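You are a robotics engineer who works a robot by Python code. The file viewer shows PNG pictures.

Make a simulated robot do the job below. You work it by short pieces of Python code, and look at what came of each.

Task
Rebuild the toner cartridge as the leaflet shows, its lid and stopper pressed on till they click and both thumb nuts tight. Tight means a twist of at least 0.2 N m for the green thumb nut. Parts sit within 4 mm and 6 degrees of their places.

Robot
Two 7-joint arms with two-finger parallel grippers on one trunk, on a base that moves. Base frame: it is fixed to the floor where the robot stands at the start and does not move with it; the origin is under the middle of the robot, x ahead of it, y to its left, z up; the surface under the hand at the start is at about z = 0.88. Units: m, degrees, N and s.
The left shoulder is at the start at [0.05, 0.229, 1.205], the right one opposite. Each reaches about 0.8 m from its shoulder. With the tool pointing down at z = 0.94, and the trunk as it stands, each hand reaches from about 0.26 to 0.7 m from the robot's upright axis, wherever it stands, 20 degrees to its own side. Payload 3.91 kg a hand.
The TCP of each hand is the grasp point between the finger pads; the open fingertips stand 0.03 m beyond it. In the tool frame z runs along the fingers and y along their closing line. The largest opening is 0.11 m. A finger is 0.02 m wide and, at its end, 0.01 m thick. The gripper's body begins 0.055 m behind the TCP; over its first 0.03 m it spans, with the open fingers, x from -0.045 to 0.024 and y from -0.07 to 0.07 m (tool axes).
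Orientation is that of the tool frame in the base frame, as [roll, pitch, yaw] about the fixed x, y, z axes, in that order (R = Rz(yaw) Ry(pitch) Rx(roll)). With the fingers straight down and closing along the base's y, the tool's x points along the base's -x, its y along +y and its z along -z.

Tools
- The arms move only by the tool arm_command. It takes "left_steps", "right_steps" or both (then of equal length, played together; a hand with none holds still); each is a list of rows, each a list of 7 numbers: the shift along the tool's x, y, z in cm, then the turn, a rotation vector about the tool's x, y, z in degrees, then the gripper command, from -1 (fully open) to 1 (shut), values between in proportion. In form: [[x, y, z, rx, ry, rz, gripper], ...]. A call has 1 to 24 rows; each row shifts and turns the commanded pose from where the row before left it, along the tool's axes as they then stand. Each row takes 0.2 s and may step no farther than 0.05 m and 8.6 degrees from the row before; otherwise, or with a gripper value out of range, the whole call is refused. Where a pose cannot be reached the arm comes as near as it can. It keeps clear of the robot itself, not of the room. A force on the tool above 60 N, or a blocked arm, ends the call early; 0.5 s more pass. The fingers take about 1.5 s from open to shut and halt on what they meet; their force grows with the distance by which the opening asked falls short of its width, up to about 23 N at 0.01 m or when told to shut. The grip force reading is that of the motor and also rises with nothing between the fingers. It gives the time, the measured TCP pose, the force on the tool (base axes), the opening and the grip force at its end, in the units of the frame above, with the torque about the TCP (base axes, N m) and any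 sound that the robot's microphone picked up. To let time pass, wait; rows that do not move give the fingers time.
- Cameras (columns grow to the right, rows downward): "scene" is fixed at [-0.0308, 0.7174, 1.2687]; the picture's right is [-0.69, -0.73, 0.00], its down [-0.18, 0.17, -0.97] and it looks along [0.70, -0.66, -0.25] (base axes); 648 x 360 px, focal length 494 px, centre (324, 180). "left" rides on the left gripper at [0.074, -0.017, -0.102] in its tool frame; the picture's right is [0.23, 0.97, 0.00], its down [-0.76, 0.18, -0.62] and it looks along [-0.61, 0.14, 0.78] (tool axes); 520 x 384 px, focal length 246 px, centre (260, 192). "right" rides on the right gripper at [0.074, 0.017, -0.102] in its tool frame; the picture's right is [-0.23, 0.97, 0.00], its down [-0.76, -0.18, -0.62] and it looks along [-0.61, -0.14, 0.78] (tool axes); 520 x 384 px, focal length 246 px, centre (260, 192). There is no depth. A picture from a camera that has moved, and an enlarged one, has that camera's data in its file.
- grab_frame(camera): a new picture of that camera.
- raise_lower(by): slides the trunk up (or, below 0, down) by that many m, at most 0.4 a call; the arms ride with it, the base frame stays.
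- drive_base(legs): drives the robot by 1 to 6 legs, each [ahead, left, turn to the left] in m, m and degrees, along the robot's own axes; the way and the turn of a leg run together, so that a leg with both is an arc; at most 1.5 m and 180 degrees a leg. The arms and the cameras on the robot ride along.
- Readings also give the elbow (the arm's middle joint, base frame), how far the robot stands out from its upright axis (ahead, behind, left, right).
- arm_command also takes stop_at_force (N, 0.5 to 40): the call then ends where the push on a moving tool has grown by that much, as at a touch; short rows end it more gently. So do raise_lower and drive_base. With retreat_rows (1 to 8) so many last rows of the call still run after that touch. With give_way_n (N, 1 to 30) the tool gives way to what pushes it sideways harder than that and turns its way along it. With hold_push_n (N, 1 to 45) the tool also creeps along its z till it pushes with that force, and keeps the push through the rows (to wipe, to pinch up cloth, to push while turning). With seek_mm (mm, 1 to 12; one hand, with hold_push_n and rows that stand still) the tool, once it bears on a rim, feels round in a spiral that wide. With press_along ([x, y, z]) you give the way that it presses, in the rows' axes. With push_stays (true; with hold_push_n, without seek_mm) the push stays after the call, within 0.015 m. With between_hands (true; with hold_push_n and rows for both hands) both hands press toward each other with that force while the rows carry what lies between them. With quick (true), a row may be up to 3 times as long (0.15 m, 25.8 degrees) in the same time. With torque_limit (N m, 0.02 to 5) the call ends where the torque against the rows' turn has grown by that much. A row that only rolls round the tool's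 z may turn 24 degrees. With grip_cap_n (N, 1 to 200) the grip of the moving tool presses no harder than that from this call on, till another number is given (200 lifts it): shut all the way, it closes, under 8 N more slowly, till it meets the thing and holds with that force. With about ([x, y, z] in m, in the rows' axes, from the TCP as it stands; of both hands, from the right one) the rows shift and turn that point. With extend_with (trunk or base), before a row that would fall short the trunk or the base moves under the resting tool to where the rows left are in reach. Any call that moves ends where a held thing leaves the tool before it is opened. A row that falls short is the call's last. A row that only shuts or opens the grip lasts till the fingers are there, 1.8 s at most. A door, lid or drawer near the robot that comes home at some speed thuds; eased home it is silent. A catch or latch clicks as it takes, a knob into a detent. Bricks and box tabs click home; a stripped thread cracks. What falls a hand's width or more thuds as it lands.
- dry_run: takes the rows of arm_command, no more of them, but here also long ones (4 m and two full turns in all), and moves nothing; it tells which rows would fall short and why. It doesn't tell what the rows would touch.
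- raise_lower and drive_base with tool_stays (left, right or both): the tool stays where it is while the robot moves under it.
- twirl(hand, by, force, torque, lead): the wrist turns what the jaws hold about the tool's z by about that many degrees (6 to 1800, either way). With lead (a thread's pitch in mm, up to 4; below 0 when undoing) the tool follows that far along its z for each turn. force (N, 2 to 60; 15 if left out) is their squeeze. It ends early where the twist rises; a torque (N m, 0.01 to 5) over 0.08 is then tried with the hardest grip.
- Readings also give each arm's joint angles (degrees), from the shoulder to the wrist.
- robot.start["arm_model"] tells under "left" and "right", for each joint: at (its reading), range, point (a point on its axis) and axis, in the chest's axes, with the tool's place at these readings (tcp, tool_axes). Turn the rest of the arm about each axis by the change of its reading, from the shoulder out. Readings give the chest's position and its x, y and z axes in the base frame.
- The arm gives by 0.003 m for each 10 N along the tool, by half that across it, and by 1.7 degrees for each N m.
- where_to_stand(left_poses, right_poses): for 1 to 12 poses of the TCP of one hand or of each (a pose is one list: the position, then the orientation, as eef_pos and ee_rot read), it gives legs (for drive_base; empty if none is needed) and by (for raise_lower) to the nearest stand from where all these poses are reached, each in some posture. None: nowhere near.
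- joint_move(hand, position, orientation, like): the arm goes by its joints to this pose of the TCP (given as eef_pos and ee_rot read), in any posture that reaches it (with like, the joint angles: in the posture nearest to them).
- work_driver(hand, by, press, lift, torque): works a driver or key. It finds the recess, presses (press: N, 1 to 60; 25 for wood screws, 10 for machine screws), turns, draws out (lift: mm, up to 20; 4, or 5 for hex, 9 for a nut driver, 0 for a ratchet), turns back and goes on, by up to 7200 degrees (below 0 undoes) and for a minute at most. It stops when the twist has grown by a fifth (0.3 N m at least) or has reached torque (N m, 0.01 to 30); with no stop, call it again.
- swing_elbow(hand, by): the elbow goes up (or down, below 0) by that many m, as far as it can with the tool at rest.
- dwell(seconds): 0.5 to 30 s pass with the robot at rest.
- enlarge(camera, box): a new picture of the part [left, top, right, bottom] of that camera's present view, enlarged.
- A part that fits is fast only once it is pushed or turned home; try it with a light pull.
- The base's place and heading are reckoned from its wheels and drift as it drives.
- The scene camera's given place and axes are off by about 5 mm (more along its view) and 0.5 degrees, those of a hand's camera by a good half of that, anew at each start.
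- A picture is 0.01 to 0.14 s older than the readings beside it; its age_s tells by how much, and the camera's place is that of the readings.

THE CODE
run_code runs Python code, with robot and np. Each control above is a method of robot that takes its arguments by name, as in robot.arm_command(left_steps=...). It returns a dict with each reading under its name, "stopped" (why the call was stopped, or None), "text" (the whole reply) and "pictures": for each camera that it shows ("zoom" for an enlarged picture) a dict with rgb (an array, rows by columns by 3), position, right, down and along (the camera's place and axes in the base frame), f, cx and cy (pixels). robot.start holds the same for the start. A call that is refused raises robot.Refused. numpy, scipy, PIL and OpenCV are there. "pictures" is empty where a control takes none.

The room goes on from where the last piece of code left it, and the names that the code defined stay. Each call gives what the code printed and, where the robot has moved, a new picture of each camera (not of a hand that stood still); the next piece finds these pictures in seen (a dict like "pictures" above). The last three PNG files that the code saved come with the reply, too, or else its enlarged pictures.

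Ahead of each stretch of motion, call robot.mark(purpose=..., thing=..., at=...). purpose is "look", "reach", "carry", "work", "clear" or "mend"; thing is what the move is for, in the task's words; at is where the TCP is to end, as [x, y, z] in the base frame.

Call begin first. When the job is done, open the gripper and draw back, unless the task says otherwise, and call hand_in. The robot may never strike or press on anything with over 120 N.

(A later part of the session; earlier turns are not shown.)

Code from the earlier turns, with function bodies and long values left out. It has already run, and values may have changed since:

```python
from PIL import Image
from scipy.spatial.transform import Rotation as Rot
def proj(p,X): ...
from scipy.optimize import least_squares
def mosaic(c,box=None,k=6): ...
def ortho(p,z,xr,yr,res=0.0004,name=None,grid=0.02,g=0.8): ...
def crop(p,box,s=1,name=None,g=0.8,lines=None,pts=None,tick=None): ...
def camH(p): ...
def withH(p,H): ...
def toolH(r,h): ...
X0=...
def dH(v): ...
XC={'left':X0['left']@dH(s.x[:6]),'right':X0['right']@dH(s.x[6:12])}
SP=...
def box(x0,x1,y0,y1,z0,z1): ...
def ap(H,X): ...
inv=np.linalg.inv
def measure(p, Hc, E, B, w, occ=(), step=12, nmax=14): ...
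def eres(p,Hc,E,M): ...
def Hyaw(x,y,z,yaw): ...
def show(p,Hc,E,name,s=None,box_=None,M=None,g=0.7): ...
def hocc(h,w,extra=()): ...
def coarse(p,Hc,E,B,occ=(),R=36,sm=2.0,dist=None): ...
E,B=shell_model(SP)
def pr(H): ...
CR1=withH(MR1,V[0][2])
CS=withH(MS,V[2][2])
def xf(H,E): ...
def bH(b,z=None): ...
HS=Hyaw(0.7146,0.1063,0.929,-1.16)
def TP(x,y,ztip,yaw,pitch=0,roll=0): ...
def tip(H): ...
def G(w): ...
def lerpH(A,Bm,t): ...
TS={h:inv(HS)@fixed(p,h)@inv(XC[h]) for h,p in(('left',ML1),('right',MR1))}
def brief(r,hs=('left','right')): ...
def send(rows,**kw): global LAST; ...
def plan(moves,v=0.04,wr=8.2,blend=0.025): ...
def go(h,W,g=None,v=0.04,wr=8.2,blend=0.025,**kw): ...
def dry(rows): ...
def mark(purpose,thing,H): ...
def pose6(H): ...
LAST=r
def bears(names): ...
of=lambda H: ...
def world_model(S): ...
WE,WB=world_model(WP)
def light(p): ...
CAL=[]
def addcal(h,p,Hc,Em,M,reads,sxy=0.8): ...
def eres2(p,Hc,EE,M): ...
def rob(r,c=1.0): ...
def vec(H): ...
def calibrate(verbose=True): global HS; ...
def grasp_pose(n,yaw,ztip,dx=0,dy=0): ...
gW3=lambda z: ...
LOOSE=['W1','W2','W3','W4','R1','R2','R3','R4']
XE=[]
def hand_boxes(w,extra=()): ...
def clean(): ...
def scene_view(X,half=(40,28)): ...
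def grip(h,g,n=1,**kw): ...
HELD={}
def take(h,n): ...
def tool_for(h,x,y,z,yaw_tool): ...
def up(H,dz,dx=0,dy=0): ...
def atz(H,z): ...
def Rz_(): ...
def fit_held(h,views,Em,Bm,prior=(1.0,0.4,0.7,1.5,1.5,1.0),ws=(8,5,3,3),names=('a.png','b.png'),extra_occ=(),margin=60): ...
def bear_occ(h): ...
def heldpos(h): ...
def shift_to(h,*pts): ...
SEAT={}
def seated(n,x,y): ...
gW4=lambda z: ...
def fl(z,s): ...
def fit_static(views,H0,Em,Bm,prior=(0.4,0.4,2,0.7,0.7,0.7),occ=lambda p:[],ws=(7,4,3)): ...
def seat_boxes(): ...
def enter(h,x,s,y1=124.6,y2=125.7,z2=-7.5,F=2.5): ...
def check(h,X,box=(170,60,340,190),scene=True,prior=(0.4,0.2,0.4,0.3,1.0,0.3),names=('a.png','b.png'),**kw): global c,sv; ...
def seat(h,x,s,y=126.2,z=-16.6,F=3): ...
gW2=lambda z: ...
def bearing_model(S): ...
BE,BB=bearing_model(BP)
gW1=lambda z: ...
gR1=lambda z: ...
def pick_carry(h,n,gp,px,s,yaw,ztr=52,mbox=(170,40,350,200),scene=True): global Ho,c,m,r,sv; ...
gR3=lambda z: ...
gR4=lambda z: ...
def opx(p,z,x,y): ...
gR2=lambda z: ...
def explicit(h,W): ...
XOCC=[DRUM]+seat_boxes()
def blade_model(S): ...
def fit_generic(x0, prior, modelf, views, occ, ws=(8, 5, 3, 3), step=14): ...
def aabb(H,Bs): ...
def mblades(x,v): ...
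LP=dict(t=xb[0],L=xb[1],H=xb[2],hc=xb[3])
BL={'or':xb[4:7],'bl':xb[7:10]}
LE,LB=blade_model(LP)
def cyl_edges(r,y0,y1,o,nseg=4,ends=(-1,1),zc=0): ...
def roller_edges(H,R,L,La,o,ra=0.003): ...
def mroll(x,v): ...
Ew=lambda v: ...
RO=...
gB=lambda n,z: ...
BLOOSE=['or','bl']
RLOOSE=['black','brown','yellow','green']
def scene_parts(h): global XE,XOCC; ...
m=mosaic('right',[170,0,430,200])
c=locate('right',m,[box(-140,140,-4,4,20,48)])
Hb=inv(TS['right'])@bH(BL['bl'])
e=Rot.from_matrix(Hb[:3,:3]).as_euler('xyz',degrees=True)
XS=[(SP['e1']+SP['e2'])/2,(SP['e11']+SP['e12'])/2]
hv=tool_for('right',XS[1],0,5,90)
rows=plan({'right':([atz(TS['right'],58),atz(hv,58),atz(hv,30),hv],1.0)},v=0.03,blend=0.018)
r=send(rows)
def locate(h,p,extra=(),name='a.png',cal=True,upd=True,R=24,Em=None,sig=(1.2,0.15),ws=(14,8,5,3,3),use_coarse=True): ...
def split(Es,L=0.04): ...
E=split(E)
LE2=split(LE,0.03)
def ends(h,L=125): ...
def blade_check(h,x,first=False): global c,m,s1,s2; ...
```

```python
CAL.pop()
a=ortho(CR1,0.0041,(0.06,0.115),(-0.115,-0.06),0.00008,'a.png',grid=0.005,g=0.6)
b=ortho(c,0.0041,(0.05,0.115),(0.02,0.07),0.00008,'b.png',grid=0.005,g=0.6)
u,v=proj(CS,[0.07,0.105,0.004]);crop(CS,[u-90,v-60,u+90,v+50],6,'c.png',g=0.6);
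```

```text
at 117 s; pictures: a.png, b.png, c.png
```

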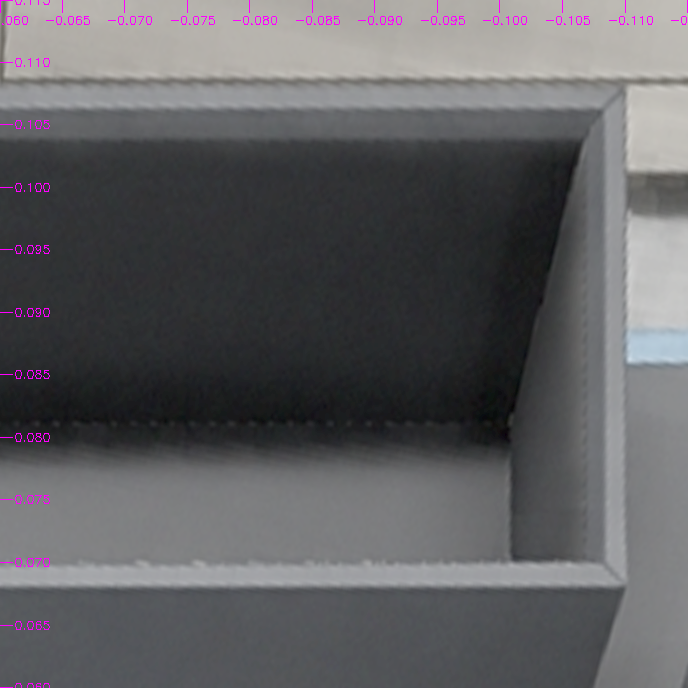

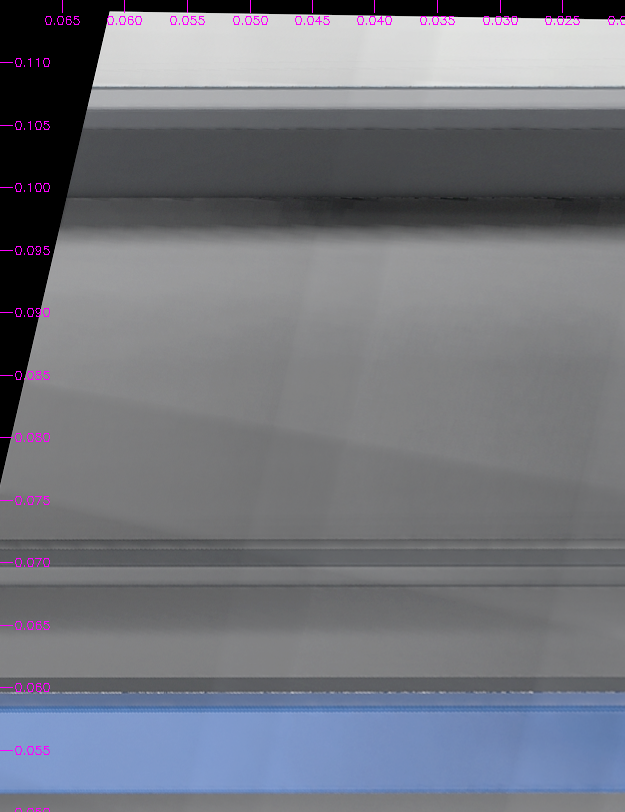

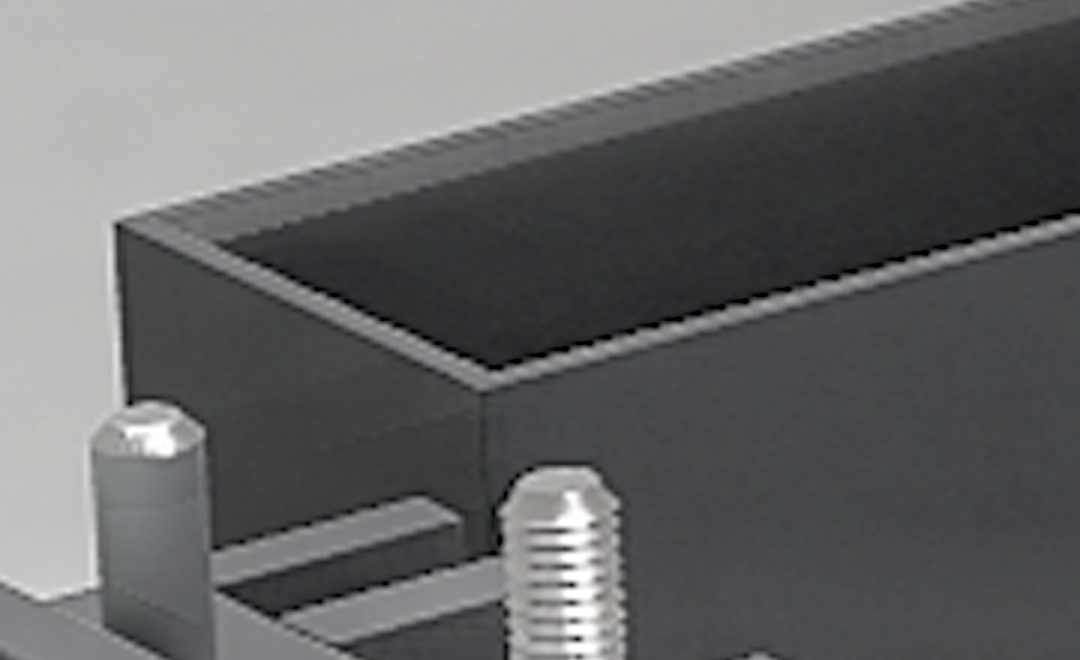

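```python
hz=SP['hz'];ex=[]
for x in(SP['hx0']+1.6,SP['hx1']-1.7): ex.append((np.array([x,-105,hz])/1000,np.array([x,105,hz])/1000))
for s_ in(-1,1): ex.append((np.array([SP['hx0']+3,s_*(SP['hy']-1.6),hz])/1000,np.array([SP['hx1']-3,s_*(SP['hy']-1.6),hz])/1000))
EH=split(ex,0.03);E=E+EH
def joint(h,pc,svs,edgef,Bh,hand_extra,hprior,Ew=None,ws=(8,5,3,3),tprior=(1.0,0.15),extra_occ=()):
    # pc: hand mosaic; svs: scene views; edgef(Ho,view)->edges of the held thing in the shell frame
    w=LAST[h+'_grip_width'];Ew=(E+WE+XE) if Ew is None else Ew;EEw=(np.array([e[0] for e in Ew]),np.array([e[1] for e in Ew]))
    Tr=lerpH(inv(HS)@toolH(LAST,h),inv(HS)@camH(pc['raw'])@inv(X0[h]),0.5);Tr[2,3]-=0.0008;H0=HELD[h]
    v=np.r_[vec(inv(Tr)@TS[h]),np.zeros(6)]
    def un(v):
        H=H0.copy();H[:3,3]+=v[6:9]/1000;H[:3,:3]=Rot.from_rotvec(np.radians(v[9:])).as_matrix()@H0[:3,:3];return Tr@dH(v[:6]),H
    hb=[box(-10,10,s*(w*500+0.8),s*(w*500+11),-60,30) for s in(-1,1)]+[box(-45,26,-75,75,-90,-51)]
    for ww in ws:
        Tt,Hh=un(v);Ho=Tt@Hh;Hc=Tt@XC[h];vw=[withH(pc,Hc)]+list(svs)
        Mw=measure(pc,Hc,Ew,B+WB+XOCC,ww,hocc(h,w,hand_extra)(Hc))
        Ms=[measure(p,camH(p),edgef(Ho,p),B+list(extra_occ),ww if i==0 else max(3,ww*0.6),[(inv(Tt),hb),(inv(Ho),Bh)],step=9) for i,p in enumerate(vw)]
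        def res(v,parts=False):
            Tt,Hh=un(v);Hc=Tt@XC[h];vw=[withH(light(pc),Hc)]+list(svs);k=max(1,ww/4)
            r=[eres2(pc,Hc,EEw,Mw)]+[eres(p,camH(p),edgef(Tt@Hh,p),M) if len(M) else np.zeros(0) for p,M in zip(vw,Ms)]
            if parts:return r
            return np.concatenate([rob(a,k)/1.5 for a in r]+[v[:3]/tprior[0],v[3:6]/tprior[1],v[6:]/hprior])
        s=least_squares(res,v);v=s.x
    TS[h],HELD[h]=un(v);Ho=TS[h]@HELD[h]
    print('joint tool',tip(TS[h]),'read',tip(Tr),'\n held dv',v[6:].round(2),'in shell',pr(Ho),'inl',[(len(a),int((abs(a)<1.5).sum())) for a in res(v,True)])
    return withH(pc,TS[h]@XC[h])
def raw(m): 
    m['raw']=light(m);return m
HELD['right']=Hb.copy();TS['right']=up(TS['right'],1.6)
c=joint('right',raw(m),[s1,s2],lambda Ho,p:xf(Ho,LE2),LB,[box(-140,140,-4,4,20,48)],(0.5,0.2,0.3,0.15,0.5,0.15),Ew=E,extra_occ=seat_boxes())
print(ends('right'))
```

```text
joint tool [58.2   2.01 17.95 89.97  0.18 -0.09] read [58.58  1.7  17.97 90.04 -0.13 -0.12] 
 held dv [ 0.08  0.   -0.85 -0.05 -0.04  0.06] in shell [58.16  0.96  4.63 -0.07  0.13 -0.09] inl [(147, 142), (66, 53), (67, 67), (52, 52)]
[[  58.35  125.96    4.49]
 [  57.97 -124.04    4.77]]
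at 117 s; pictures: none, as the robot has not moved
```

```python
def blade_check(h,x,Ew=None,mbox=(190,0,345,215),hp=(0.3,0.1,0.3,0.1,0.3,0.08)):
    global c,s1,s2,m
    scene_parts(h);m=raw(mosaic(h,list(mbox)));s1=scene_view([x,115,5]);s2=scene_view([x,-115,5])
    c=joint(h,m,[s1,s2],lambda Ho,p:xf(Ho,LE2),LB,[box(-140,140,-4,4,20,48)],hp,Ew=Ew,ws=(14,8,5,3,3),extra_occ=seat_boxes());Ho=TS[h]@HELD[h]
    print('ends',ends(h))
    ims=[crop(s,[100,50,380,286],2.3,lines=xf(Ho,LE2),g=0.6) for s in(s1,s2)];Image.fromarray(np.hstack(ims)).save('a.png')
    crop(c,[0,0,c['rgb'].shape[1],1000],0.9,'b.png',lines=xf(Ho,LE2)+[(*e,(255,0,0)) for e in (Ew or E) if (e[0]-c['position'])@c['along']>0.03 and (e[1]-c['position'])@c['along']>0.03],g=0.6)
r=go('right',shift_to('right',(XS[1],0,2.3)),v=0.002,stop_at_force=4)
blade_check('right',XS[1],E)
```

```text
t 117.6 stopped None
  right read [57.59  0.22 16.21 89.94 -0.08 -0.19] est [57.15  1.04 15.62 89.97  0.18 -0.09] F [-0.4, 0.4, -1.1] T [-0.01, 0.01, 0.03] w 0.0054 gf 23.0 q [85.4, -4.1, -89.4, 31.6, -93.2, 86.3, -52.8]
  ["right joints allow a turn about the tool's z of: [220.0, -120.0]"]
joint tool [56.82 -0.01 16.48 90.01 -0.07 -0.12] read [57.36 -0.03 16.43 90.02 -0.12 -0.13] 
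 held dv [ 0.   -0.07 -0.44 -0.07  0.06 -0.12] in shell [56.77 -1.04  3.6   0.02 -0.19  0.07] inl [(117, 113), (73, 39), (64, 64), (53, 51)]
ends [[  56.61  123.96    3.65]
 [  56.92 -126.04    3.55]]
at 118 s; pictures: scene, a.png, b.png
```

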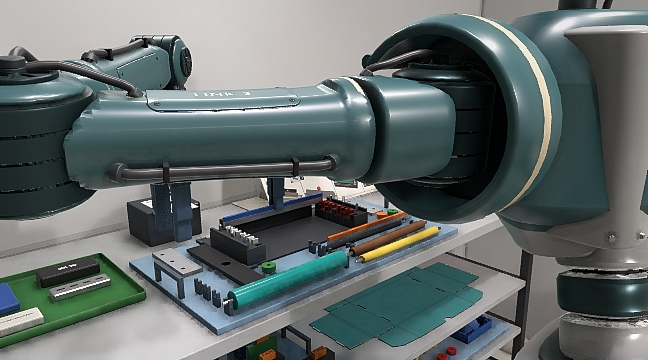

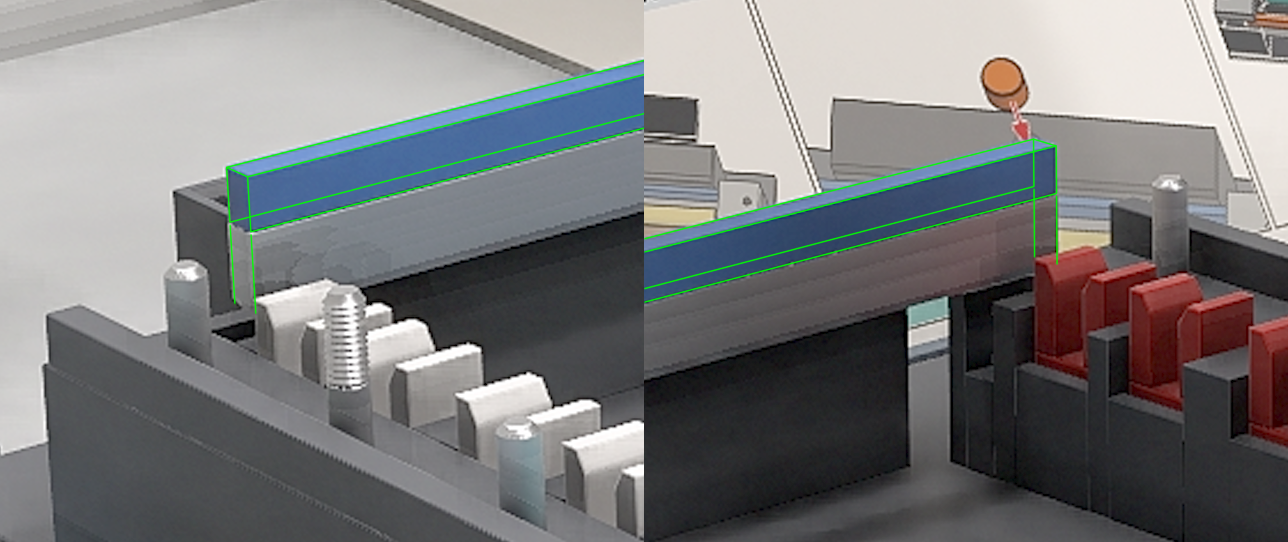

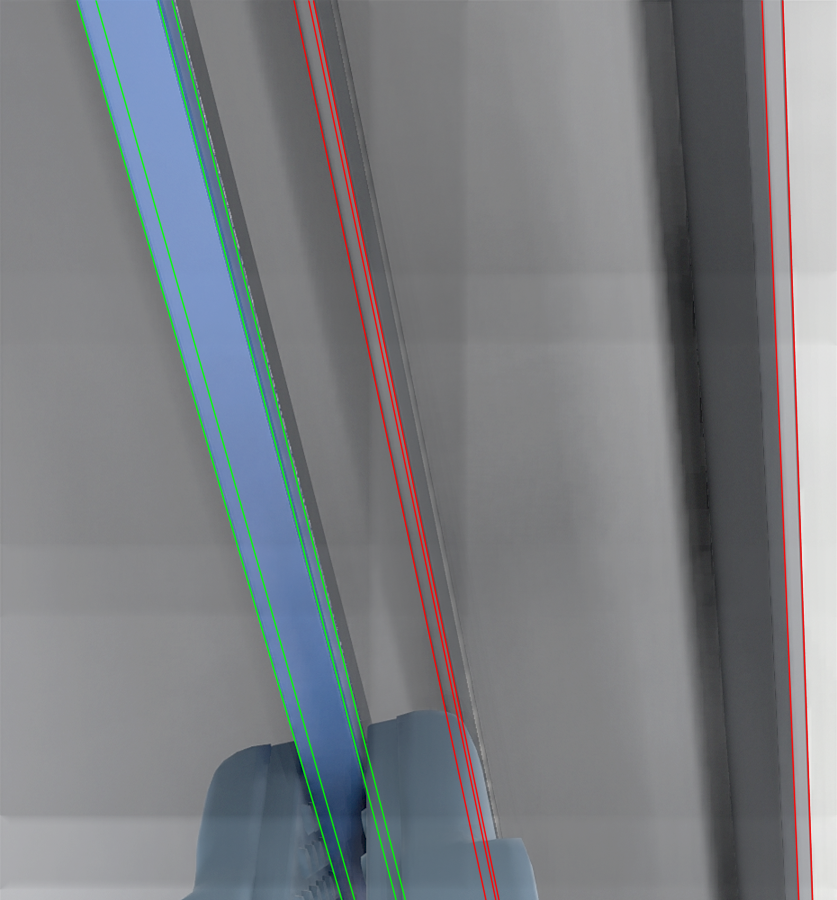

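```python
r=go('right',shift_to('right',(57.1,-0.4,2.3),(57.1,-0.3,-1),(57.1,-0.3,-6.5)),v=0.0014,blend=0.0004,stop_at_force=4.5)
blade_check('right',XS[1],E) if not r['stopped'] else None
```

```text
t 119.8 stopped None
  right read [57.4  -0.59  9.11 89.94 -0.08 -0.19] est [57.15  0.73  6.38 90.01 -0.07 -0.12] F [-0.2, -0.5, 0.4] T [0.01, 0.01, 0.0] w 0.0054 gf 23.2 q [84.7, -4.7, -89.6, 30.5, -93.4, 85.6, -53.3]
  ["right joints allow a turn about the tool's z of: [220.0, -110.0]"]
joint tool [57.16  0.24  8.08 89.96 -0.13 -0.18] read [57.82 -0.93  8.49 89.97 -0.13 -0.16] 
 held dv [ 0.11  0.04 -0.01 -0.05 -0.06 -0.03] in shell [57.16 -0.67 -4.78  0.02 -0.3   0.05] inl [(116, 105), (79, 44), (63, 62), (48, 47)]
ends [[  57.05  124.33   -4.74]
 [  57.27 -125.67   -4.83]]
at 120 s; pictures: scene, right, a.png, b.png
```

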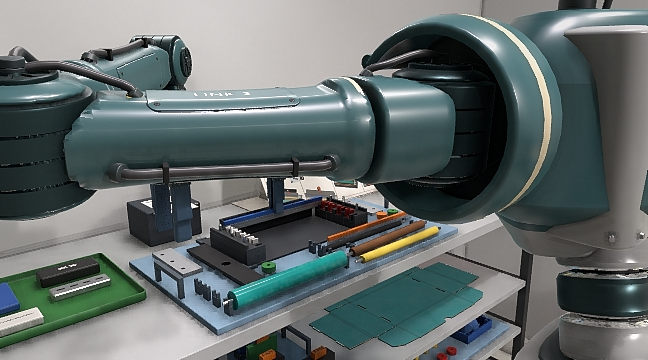

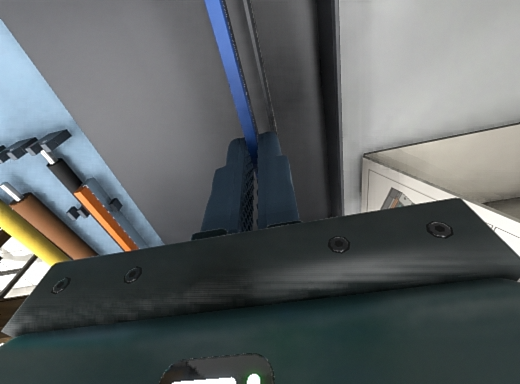

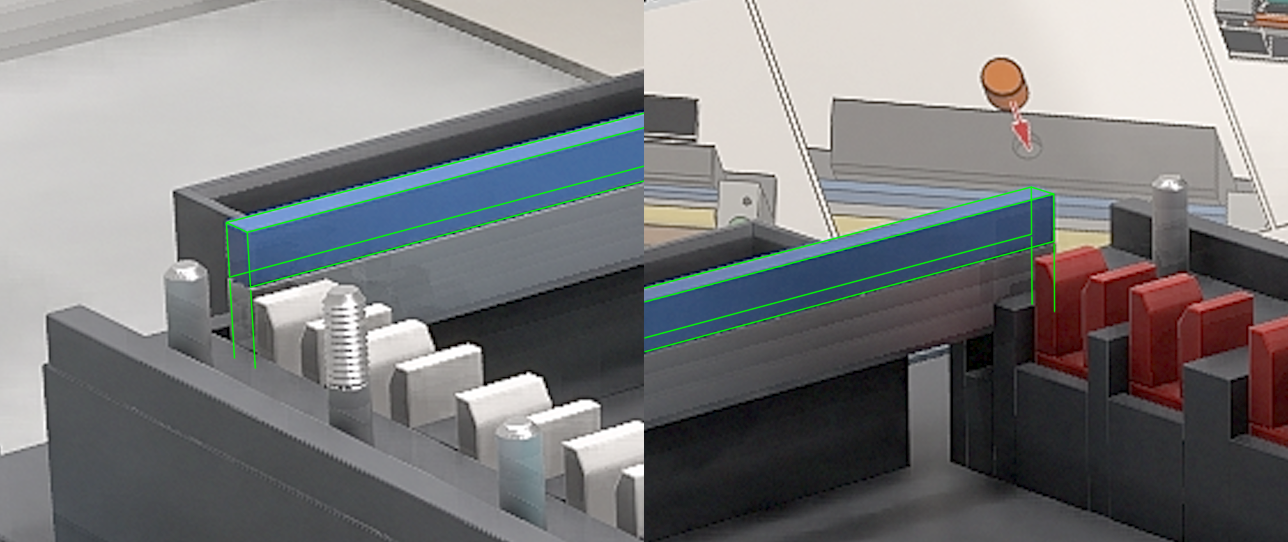

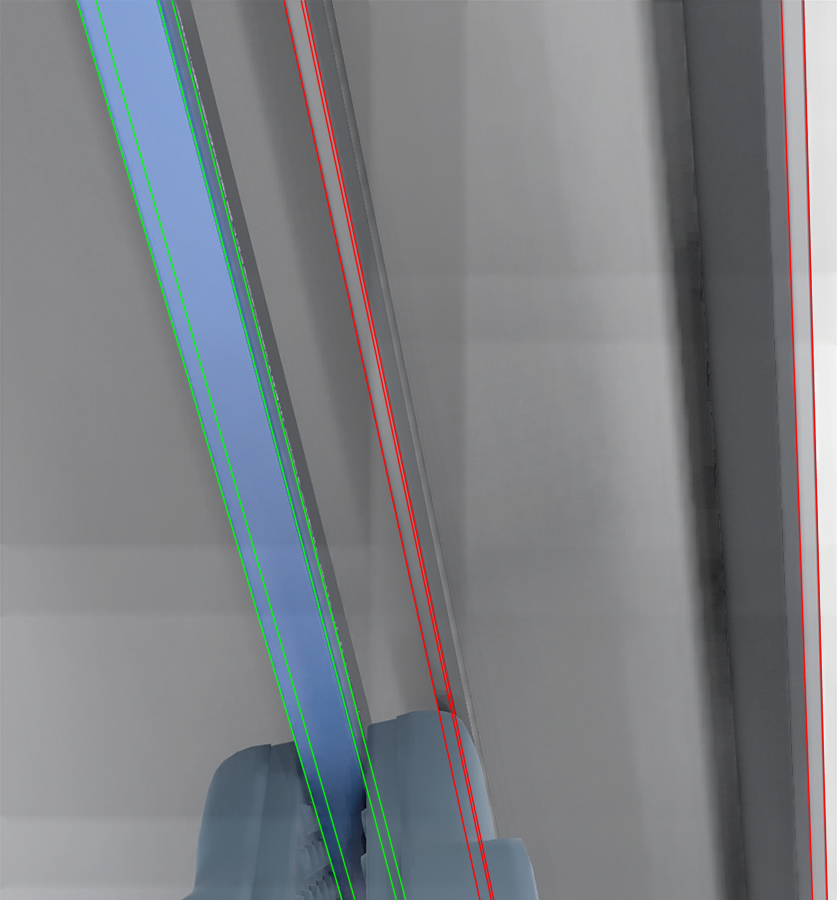

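```python
r=go('right',[up(TS['right'],-2.3,0,0.3)],v=0.0015,stop_at_force=4)
mark("clear","blue blade",up(TS['right'],40))
r=grip('right',G(10.5))
mark("reach","orange blade",gB('or',-20.8))
r=go('right',[atz(TS['right'],48),gB('or',48),gB('or',0)],G(10.5),v=0.035,blend=0.02)
s1=scene_view([57,115,0]);s2=scene_view([57,-115,0])
HB_blue=fit_static([s1,s2],Hyaw(0.0571,0,-0.013,0),LE2,LB,prior=(0.3,1.5,3,1,0.3,0.1),occ=lambda p:[(np.eye(4),seat_boxes())],ws=(10,6,3))
Image.fromarray(np.hstack([crop(s,[100,50,380,286],2.3,lines=xf(HB_blue,LE2),g=0.6) for s in(s1,s2)])).save('b.png')
scene_parts('right');m=mosaic('right',[170,0,430,200]);c=locate('right',m)
```

```text
t 120.6 stopped None
  right read [57.99 -0.38  5.41 89.94 -0.08 -0.19] est [57.16  0.54  5.78 89.96 -0.13 -0.18] F [-0.4, 0.7, 0.0] T [-0.01, 0.0, 0.02] w 0.0054 gf 22.5 q [84.4, -4.7, -89.7, 30.3, -93.5, 85.3, -53.4]
  ["right joints allow a turn about the tool's z of: [220.0, -110.0]"]
t 121.1 stopped None
  right read [57.99 -0.33  5.51 89.94 -0.08 -0.09] est [57.16  0.54  5.78 89.96 -0.13 -0.18] F [-0.4, -0.4, 0.4] T [0.02, 0.01, 0.04] w 0.0104 gf 0.1 q [84.4, -4.7, -89.7, 30.4, -93.5, 85.3, -53.4]
  ["right joints allow a turn about the tool's z of: [220.0, -110.0]"]
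t 123.5 stopped None
  right read [ -89.86 -147.26   -0.79   89.94    0.02    0.01] est [ -90.15 -145.24   -0.     90.      0.      0.  ] F [0.4, -0.3, -0.3] T [-0.01, 0.02, 0.0] w 0.0104 gf 0.1 q [82.0, 41.3, -90.6, 100.7, -96.9, 85.3, -29.0]
  ["right joints allow a turn about the tool's z of: [200.0, -140.0]"]
static [ 57.08  -0.58 -12.74   0.05  -0.15   0.02] sd [0.3  0.42 0.14 0.05 0.29 0.09] n [(80, 80), (82, 82)]
locate right n 459 inl 308 med 0.81 coarse 2.68 
  vision [ -90.98 -146.63   -1.88   89.98    0.01    0.23] 
  pred   [ -90.15 -145.24   -0.     90.      0.      0.  ] 
  read   [ -90.63 -147.5    -2.11   89.99    0.07   -0.05] sd [0.05 0.03 0.04 0.04 0.06 0.03]
at 124 s; pictures: scene, right, b.png, a.png
```

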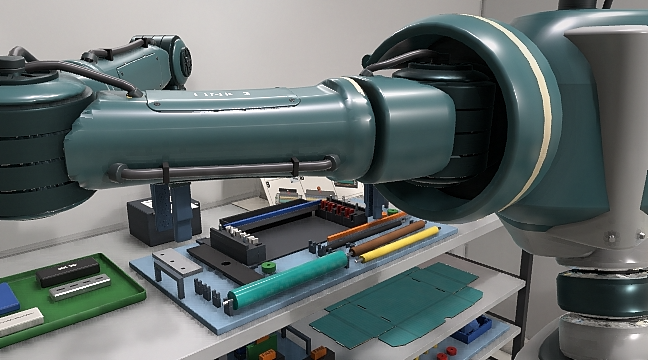

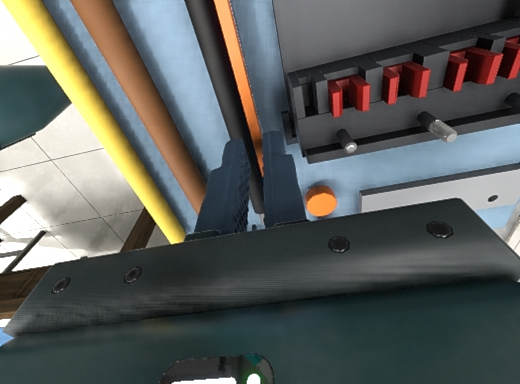

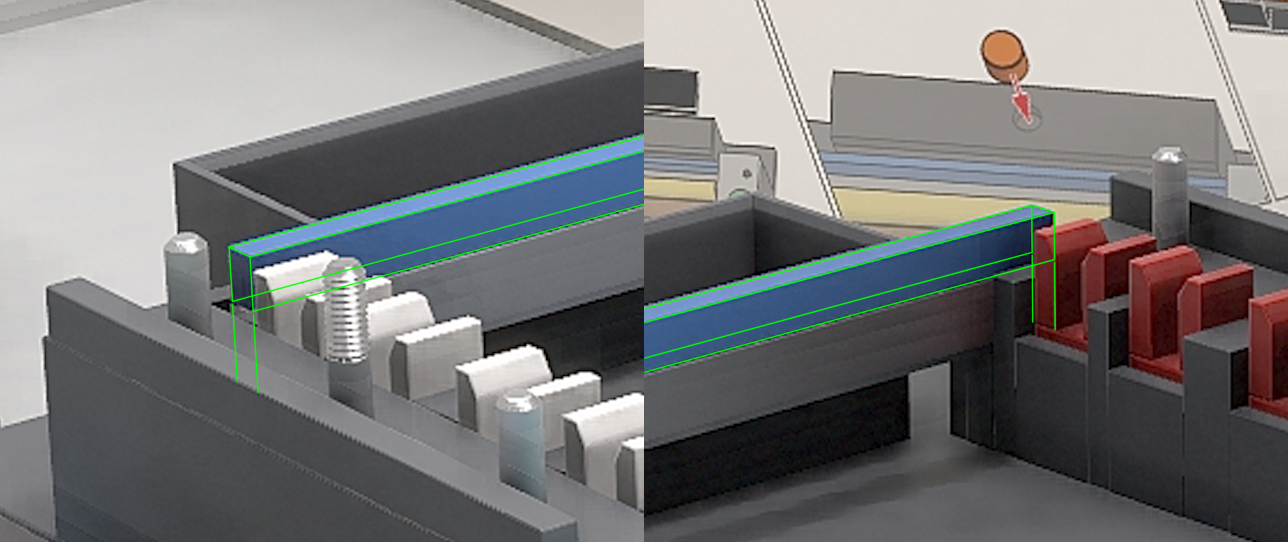

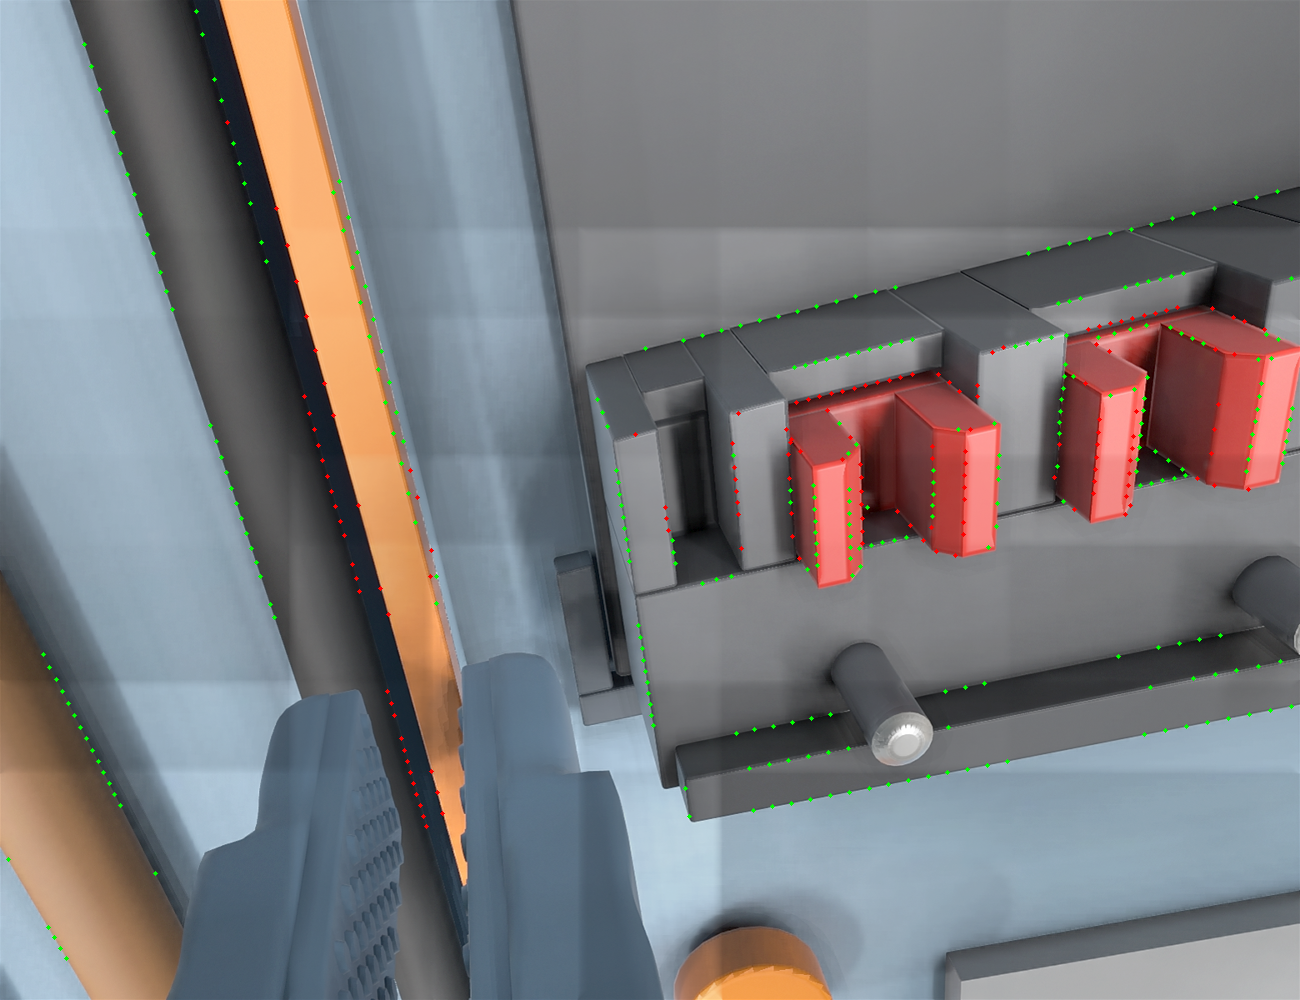

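```python
r=go('right',[gB('or',-8),gB('or',-20.7)],v=0.007,blend=0.003,stop_at_force=4)
assert not r['stopped']
r=grip('right',1.0)
BLOOSE.remove('or');scene_parts('right')
m=mosaic('right',[260,0,430,200]);c=locate('right',m,[box(-140,140,-4,4,20,48)],name=None,cal=False)
Hb=inv(TS['right'])@bH(BL['or']);print(pr(Hb))
Hb[1,3]=0.0002;e=Rot.from_matrix(Hb[:3,:3]).as_euler('xyz',degrees=True);Hb[:3,:3]=Rot.from_euler('xyz',[e[0],0,90],degrees=True).as_matrix();HELD['right']=Hb
hv=tool_for('right',XS[0],0,5,90)
mark("carry","orange blade",tool_for('right',XS[0],0,-12.7,90))
r=go('right',[atz(TS['right'],52),atz(hv,52),hv],1.0,v=0.03,blend=0.02)
blade_check('right',XS[0],None,mbox=(130,0,385,215),hp=(0.5,0.2,0.7,0.15,0.6,0.15))
```

```text
t 124.8 stopped None
  right read [ -88.94 -143.95  -18.69   89.94    0.02    0.01] est [ -90.15 -145.24  -20.7    90.      0.      0.  ] F [0.3, 0.1, 0.2] T [0.01, 0.02, 0.0] w 0.0104 gf 0.1 q [81.2, 40.4, -92.8, 99.4, -97.9, 82.7, -29.0]
  ["right joints allow a turn about the tool's z of: [200.0, -140.0]"]
t 125.4 stopped None
  right read [ -89.03 -144.15  -18.79   89.94    0.02    0.01] est [ -90.15 -145.24  -20.7    90.      0.      0.  ] F [-1.1, -1.2, -0.2] T [-0.08, 0.04, 0.01] w 0.0052 gf 23.1 q [81.2, 40.4, -92.8, 99.4, -97.9, 82.7, -29.0]
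  ["right joints allow a turn about the tool's z of: [200.0, -140.0]"]
locate right n 332 inl 235 med 0.97 coarse 2.65 
  vision [ -89.28 -144.12  -20.08   89.97   -0.      0.18] 
  pred   [ -90.15 -145.24  -20.7    90.      0.      0.  ] 
  read   [ -88.84 -143.95  -19.37   90.      0.11   -0.1 ] sd [0.07 0.03 0.11 0.08 0.07 0.05]
[  -1.07   -0.87   45.11 -179.82   -0.     89.97]
t 127.8 stopped None
  right read [-56.98  -0.12  21.36  89.94   0.02  -0.09] est [-57.24   1.12  20.1   90.     0.     0.18] F [0.1, 0.5, 0.0] T [0.0, 0.0, 0.0] w 0.0052 gf 22.3 q [85.1, 14.6, -89.9, 79.6, -94.4, 87.9, -23.5]
  ["right joints allow a turn about the tool's z of: [190.0, -140.0]"]
joint tool [-57.15   1.48  21.53  90.04   0.26   0.01] read [-56.78   0.41  21.22  89.96   0.06  -0.15] 
 held dv [-0.37 -0.19 -0.19 -0.21 -0.11  0.05] in shell [-57.21   0.03   6.61   0.06   0.05  -0.  ] inl [(172, 155), (77, 62), (66, 66), (53, 50)]
ends [[ -57.21  125.03    6.74]
 [ -57.21 -124.97    6.48]]
at 128 s; pictures: scene, right, a.png, b.png
```

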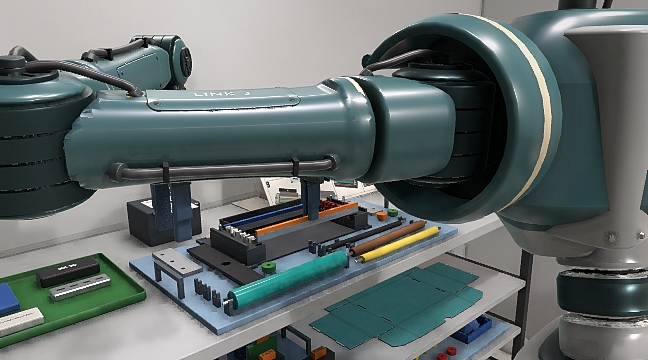

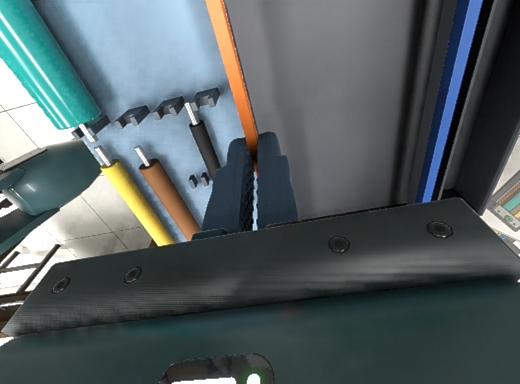

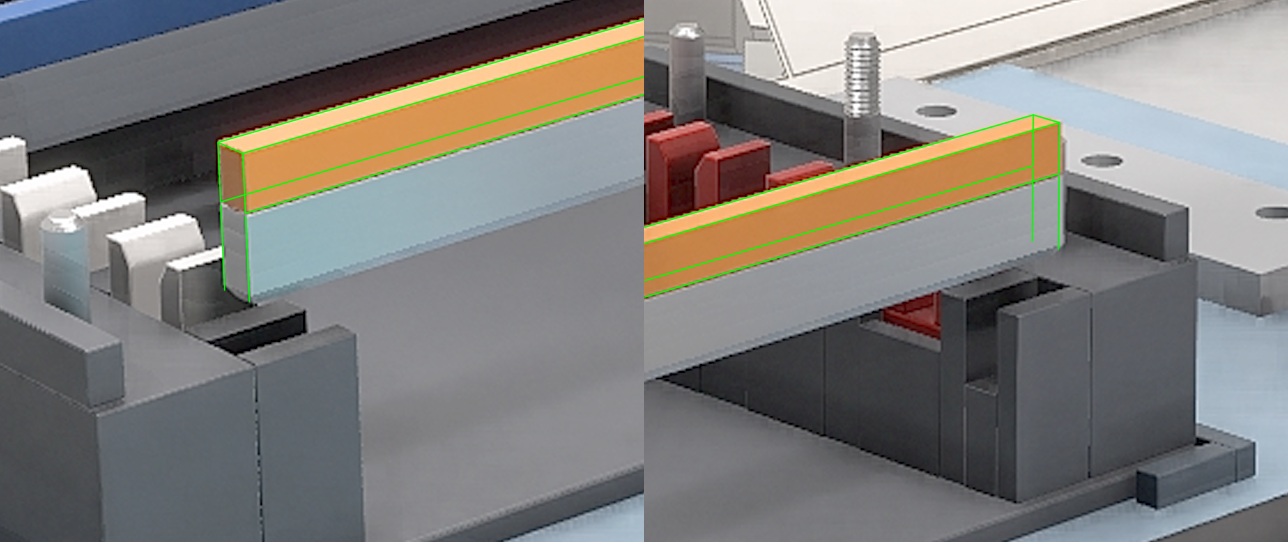

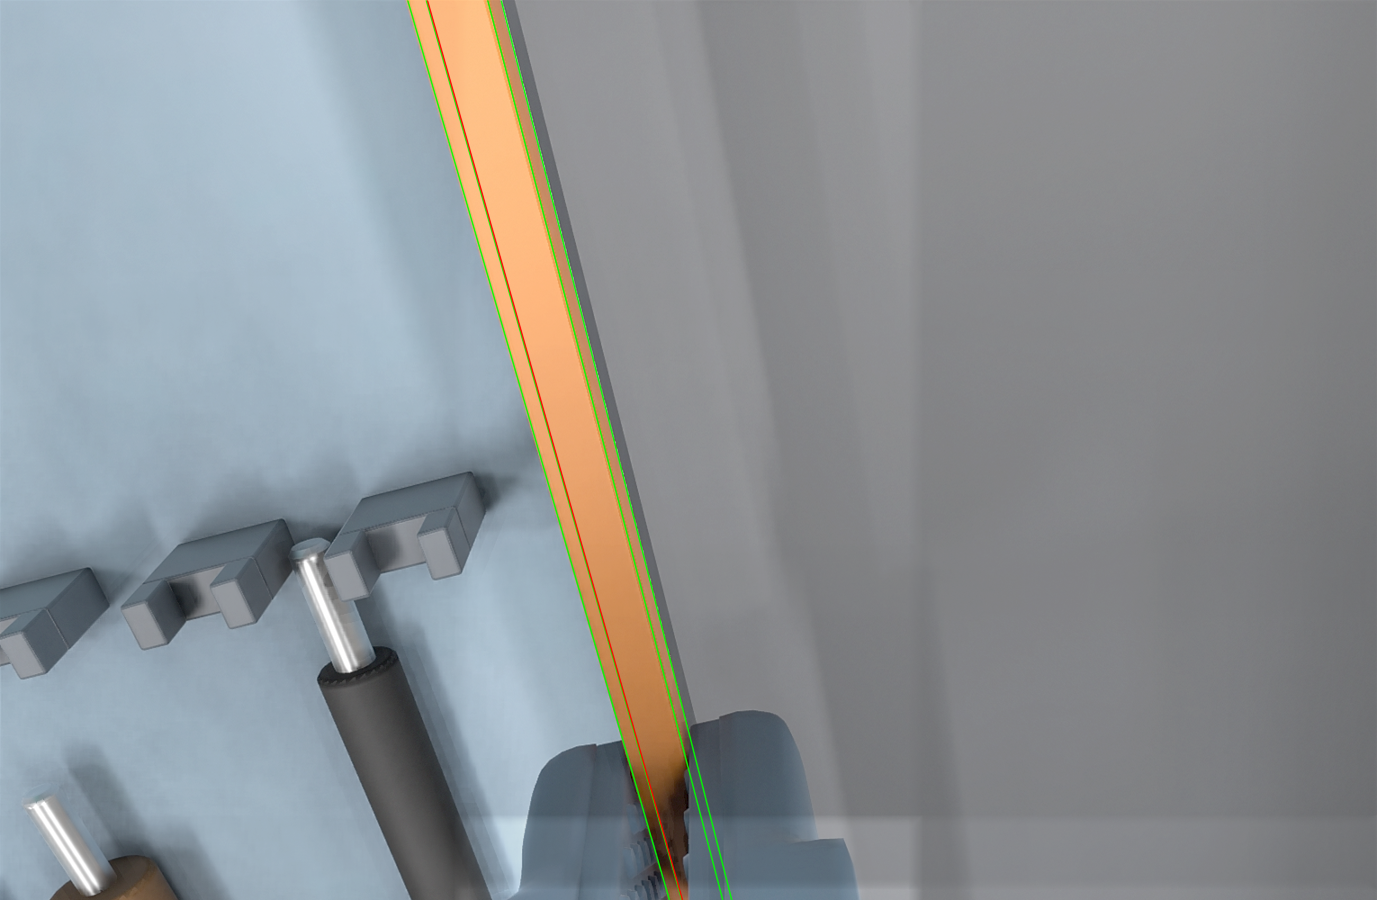

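```python
r=go('right',shift_to('right',(XS[0],0,2.5),(XS[0],0,-2),(XS[0],0,-12.0)),v=0.002,blend=0.0004,stop_at_force=4.5)
s1=scene_view([-57,115,0]);s2=scene_view([-57,-115,0])
Ho=fit_static([s1,s2],TS['right']@HELD['right'],LE2,LB,prior=(0.4,1.5,3,1,0.3,0.1),ws=(10,6,3))
Image.fromarray(np.hstack([crop(s,[100,50,380,286],2.3,lines=xf(Ho,LE2),g=0.6) for s in(s1,s2)])).save('b.png')
```

```text
t 130.3 stopped None
  right read [-56.18  -0.36   4.86  89.94   0.02   0.01] est [-56.98   1.45   2.92  90.04   0.26   0.01] F [0.9, 0.4, -1.6] T [-0.05, 0.02, 0.01] w 0.0052 gf 22.6 q [83.4, 14.5, -90.9, 79.0, -95.6, 86.3, -23.9]
  ["right joints allow a turn about the tool's z of: [210.0, -140.0]"]
static [-57.2   -0.69 -11.53  -0.06  -0.04  -0.03] sd [0.38 0.37 0.19 0.05 0.29 0.08] n [(89, 89), (81, 78)]
at 130 s; pictures: scene, right, b.png
```

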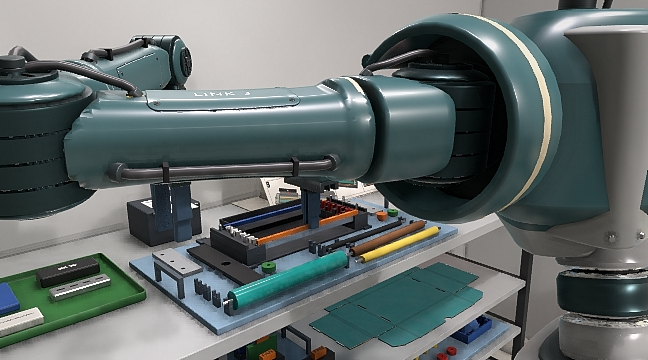

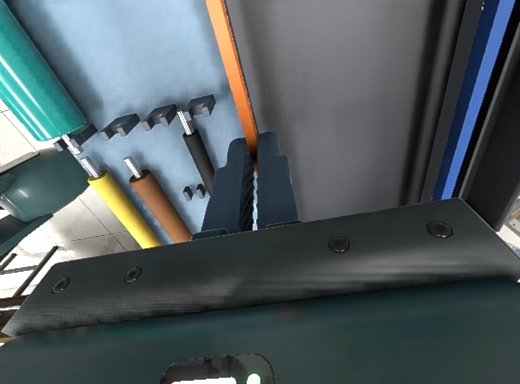

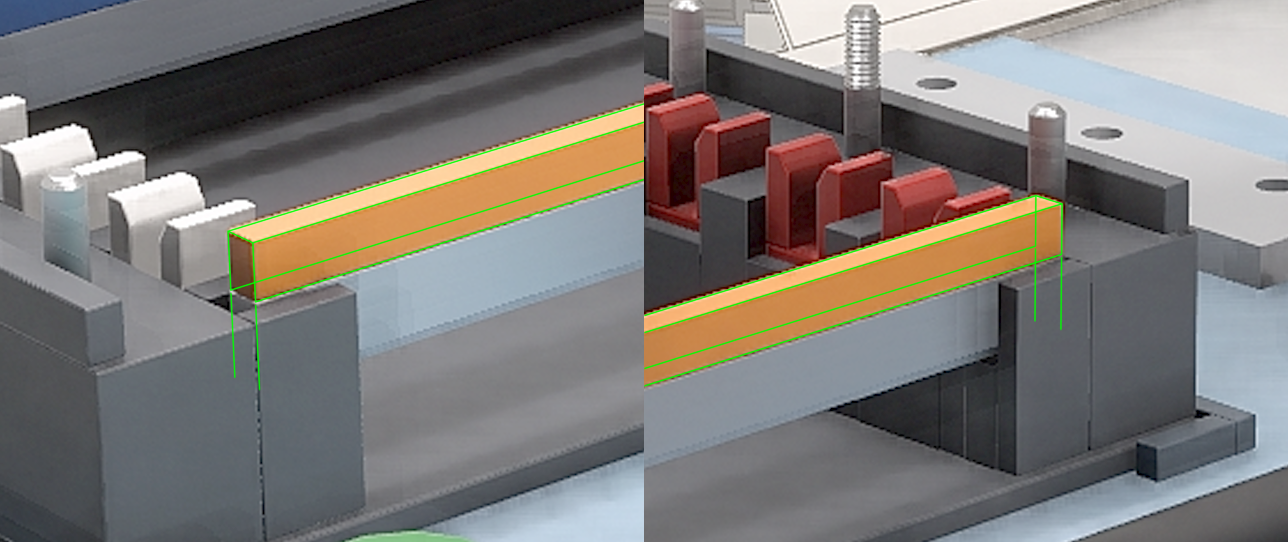

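```python
mark("clear","orange blade",up(TS['right'],40))
r=grip('right',G(10.5))
HB_or=Hyaw(-0.0571,-0.0007,-0.01274,0)
SEATB=[HB_blue,HB_or];SEATR={}
def scene_parts(h):
    global XE,XOCC
    o=(TS[h]@XC[h])[:3,3];v={'position':o};XE=[];XOCC=[]
    for H in SEATB: XE+=xf(H,LE2);XOCC+=aabb(H,LB)
    for n in RLOOSE: e_,b_=mroll(RO[n],v);XE+=e_;XOCC+=b_
    for x in SEATR.values(): e_,b_=mroll(x,v);XE+=e_;XOCC+=b_
    for H in SEAT.values(): XE+=xf(H,BE);XOCC+=aabb(H,BB)
gRo=lambda n,z,yaw=90:TP(RO[n][0],RO[n][1],z,yaw+RO[n][3])
mark("reach","black roller",gRo('black',-32.5))
r=go('right',[atz(TS['right'],40),gRo('black',38),gRo('black',-12)],lambda t,H:G(10.5) if t<0.3 else G(18),v=0.03,blend=0.018)
s1=scene_view([-57,115,0]);s2=scene_view([-57,-115,0])
HB_or=fit_static([s1,s2],HB_or,LE2,LB,prior=(0.3,1.5,3,1,0.3,0.1),ws=(10,6,3));SEATB[1]=HB_or
scene_parts('right');m=mosaic('right',[190,0,440,200]);c=locate('right',m)
```

```text
t 130.9 stopped None
  right read [-56.18  -0.36   4.86  89.94   0.02   0.01] est [-56.98   1.45   2.92  90.04   0.26   0.01] F [-0.3, 0.5, 0.5] T [-0.01, 0.0, -0.03] w 0.0101 gf 0.1 q [83.4, 14.5, -90.9, 79.0, -95.7, 86.2, -23.9]
  ["right joints allow a turn about the tool's z of: [210.0, -140.0]"]
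t 133.0 stopped None
  right read [-104.26 -107.29  -12.9    90.04   -0.18   -0.09] est [-103.97 -105.8   -12.     89.84    0.      0.  ] F [0.0, 0.3, 0.8] T [0.0, 0.0, 0.0] w 0.0181 gf 0.0 q [82.4, 36.1, -93.1, 101.6, -97.6, 83.6, -22.5]
  ["right joints allow a turn about the tool's z of: [190.0, -150.0]"]
static [-57.13  -0.61 -13.1   -0.    -0.11   0.01] sd [0.3  0.36 0.16 0.06 0.29 0.1 ] n [(83, 83), (85, 84)]
locate right n 411 inl 311 med 0.57 coarse 3.04 
  vision [-104.15 -107.13  -13.48   89.94    0.05   -0.11] 
  pred   [-103.97 -105.8   -12.     89.84    0.      0.  ] 
  read   [-103.66 -107.52  -13.32   90.05   -0.14   -0.15] sd [0.07 0.03 0.04 0.04 0.07 0.02]
at 133 s; pictures: scene, right, a.png
```

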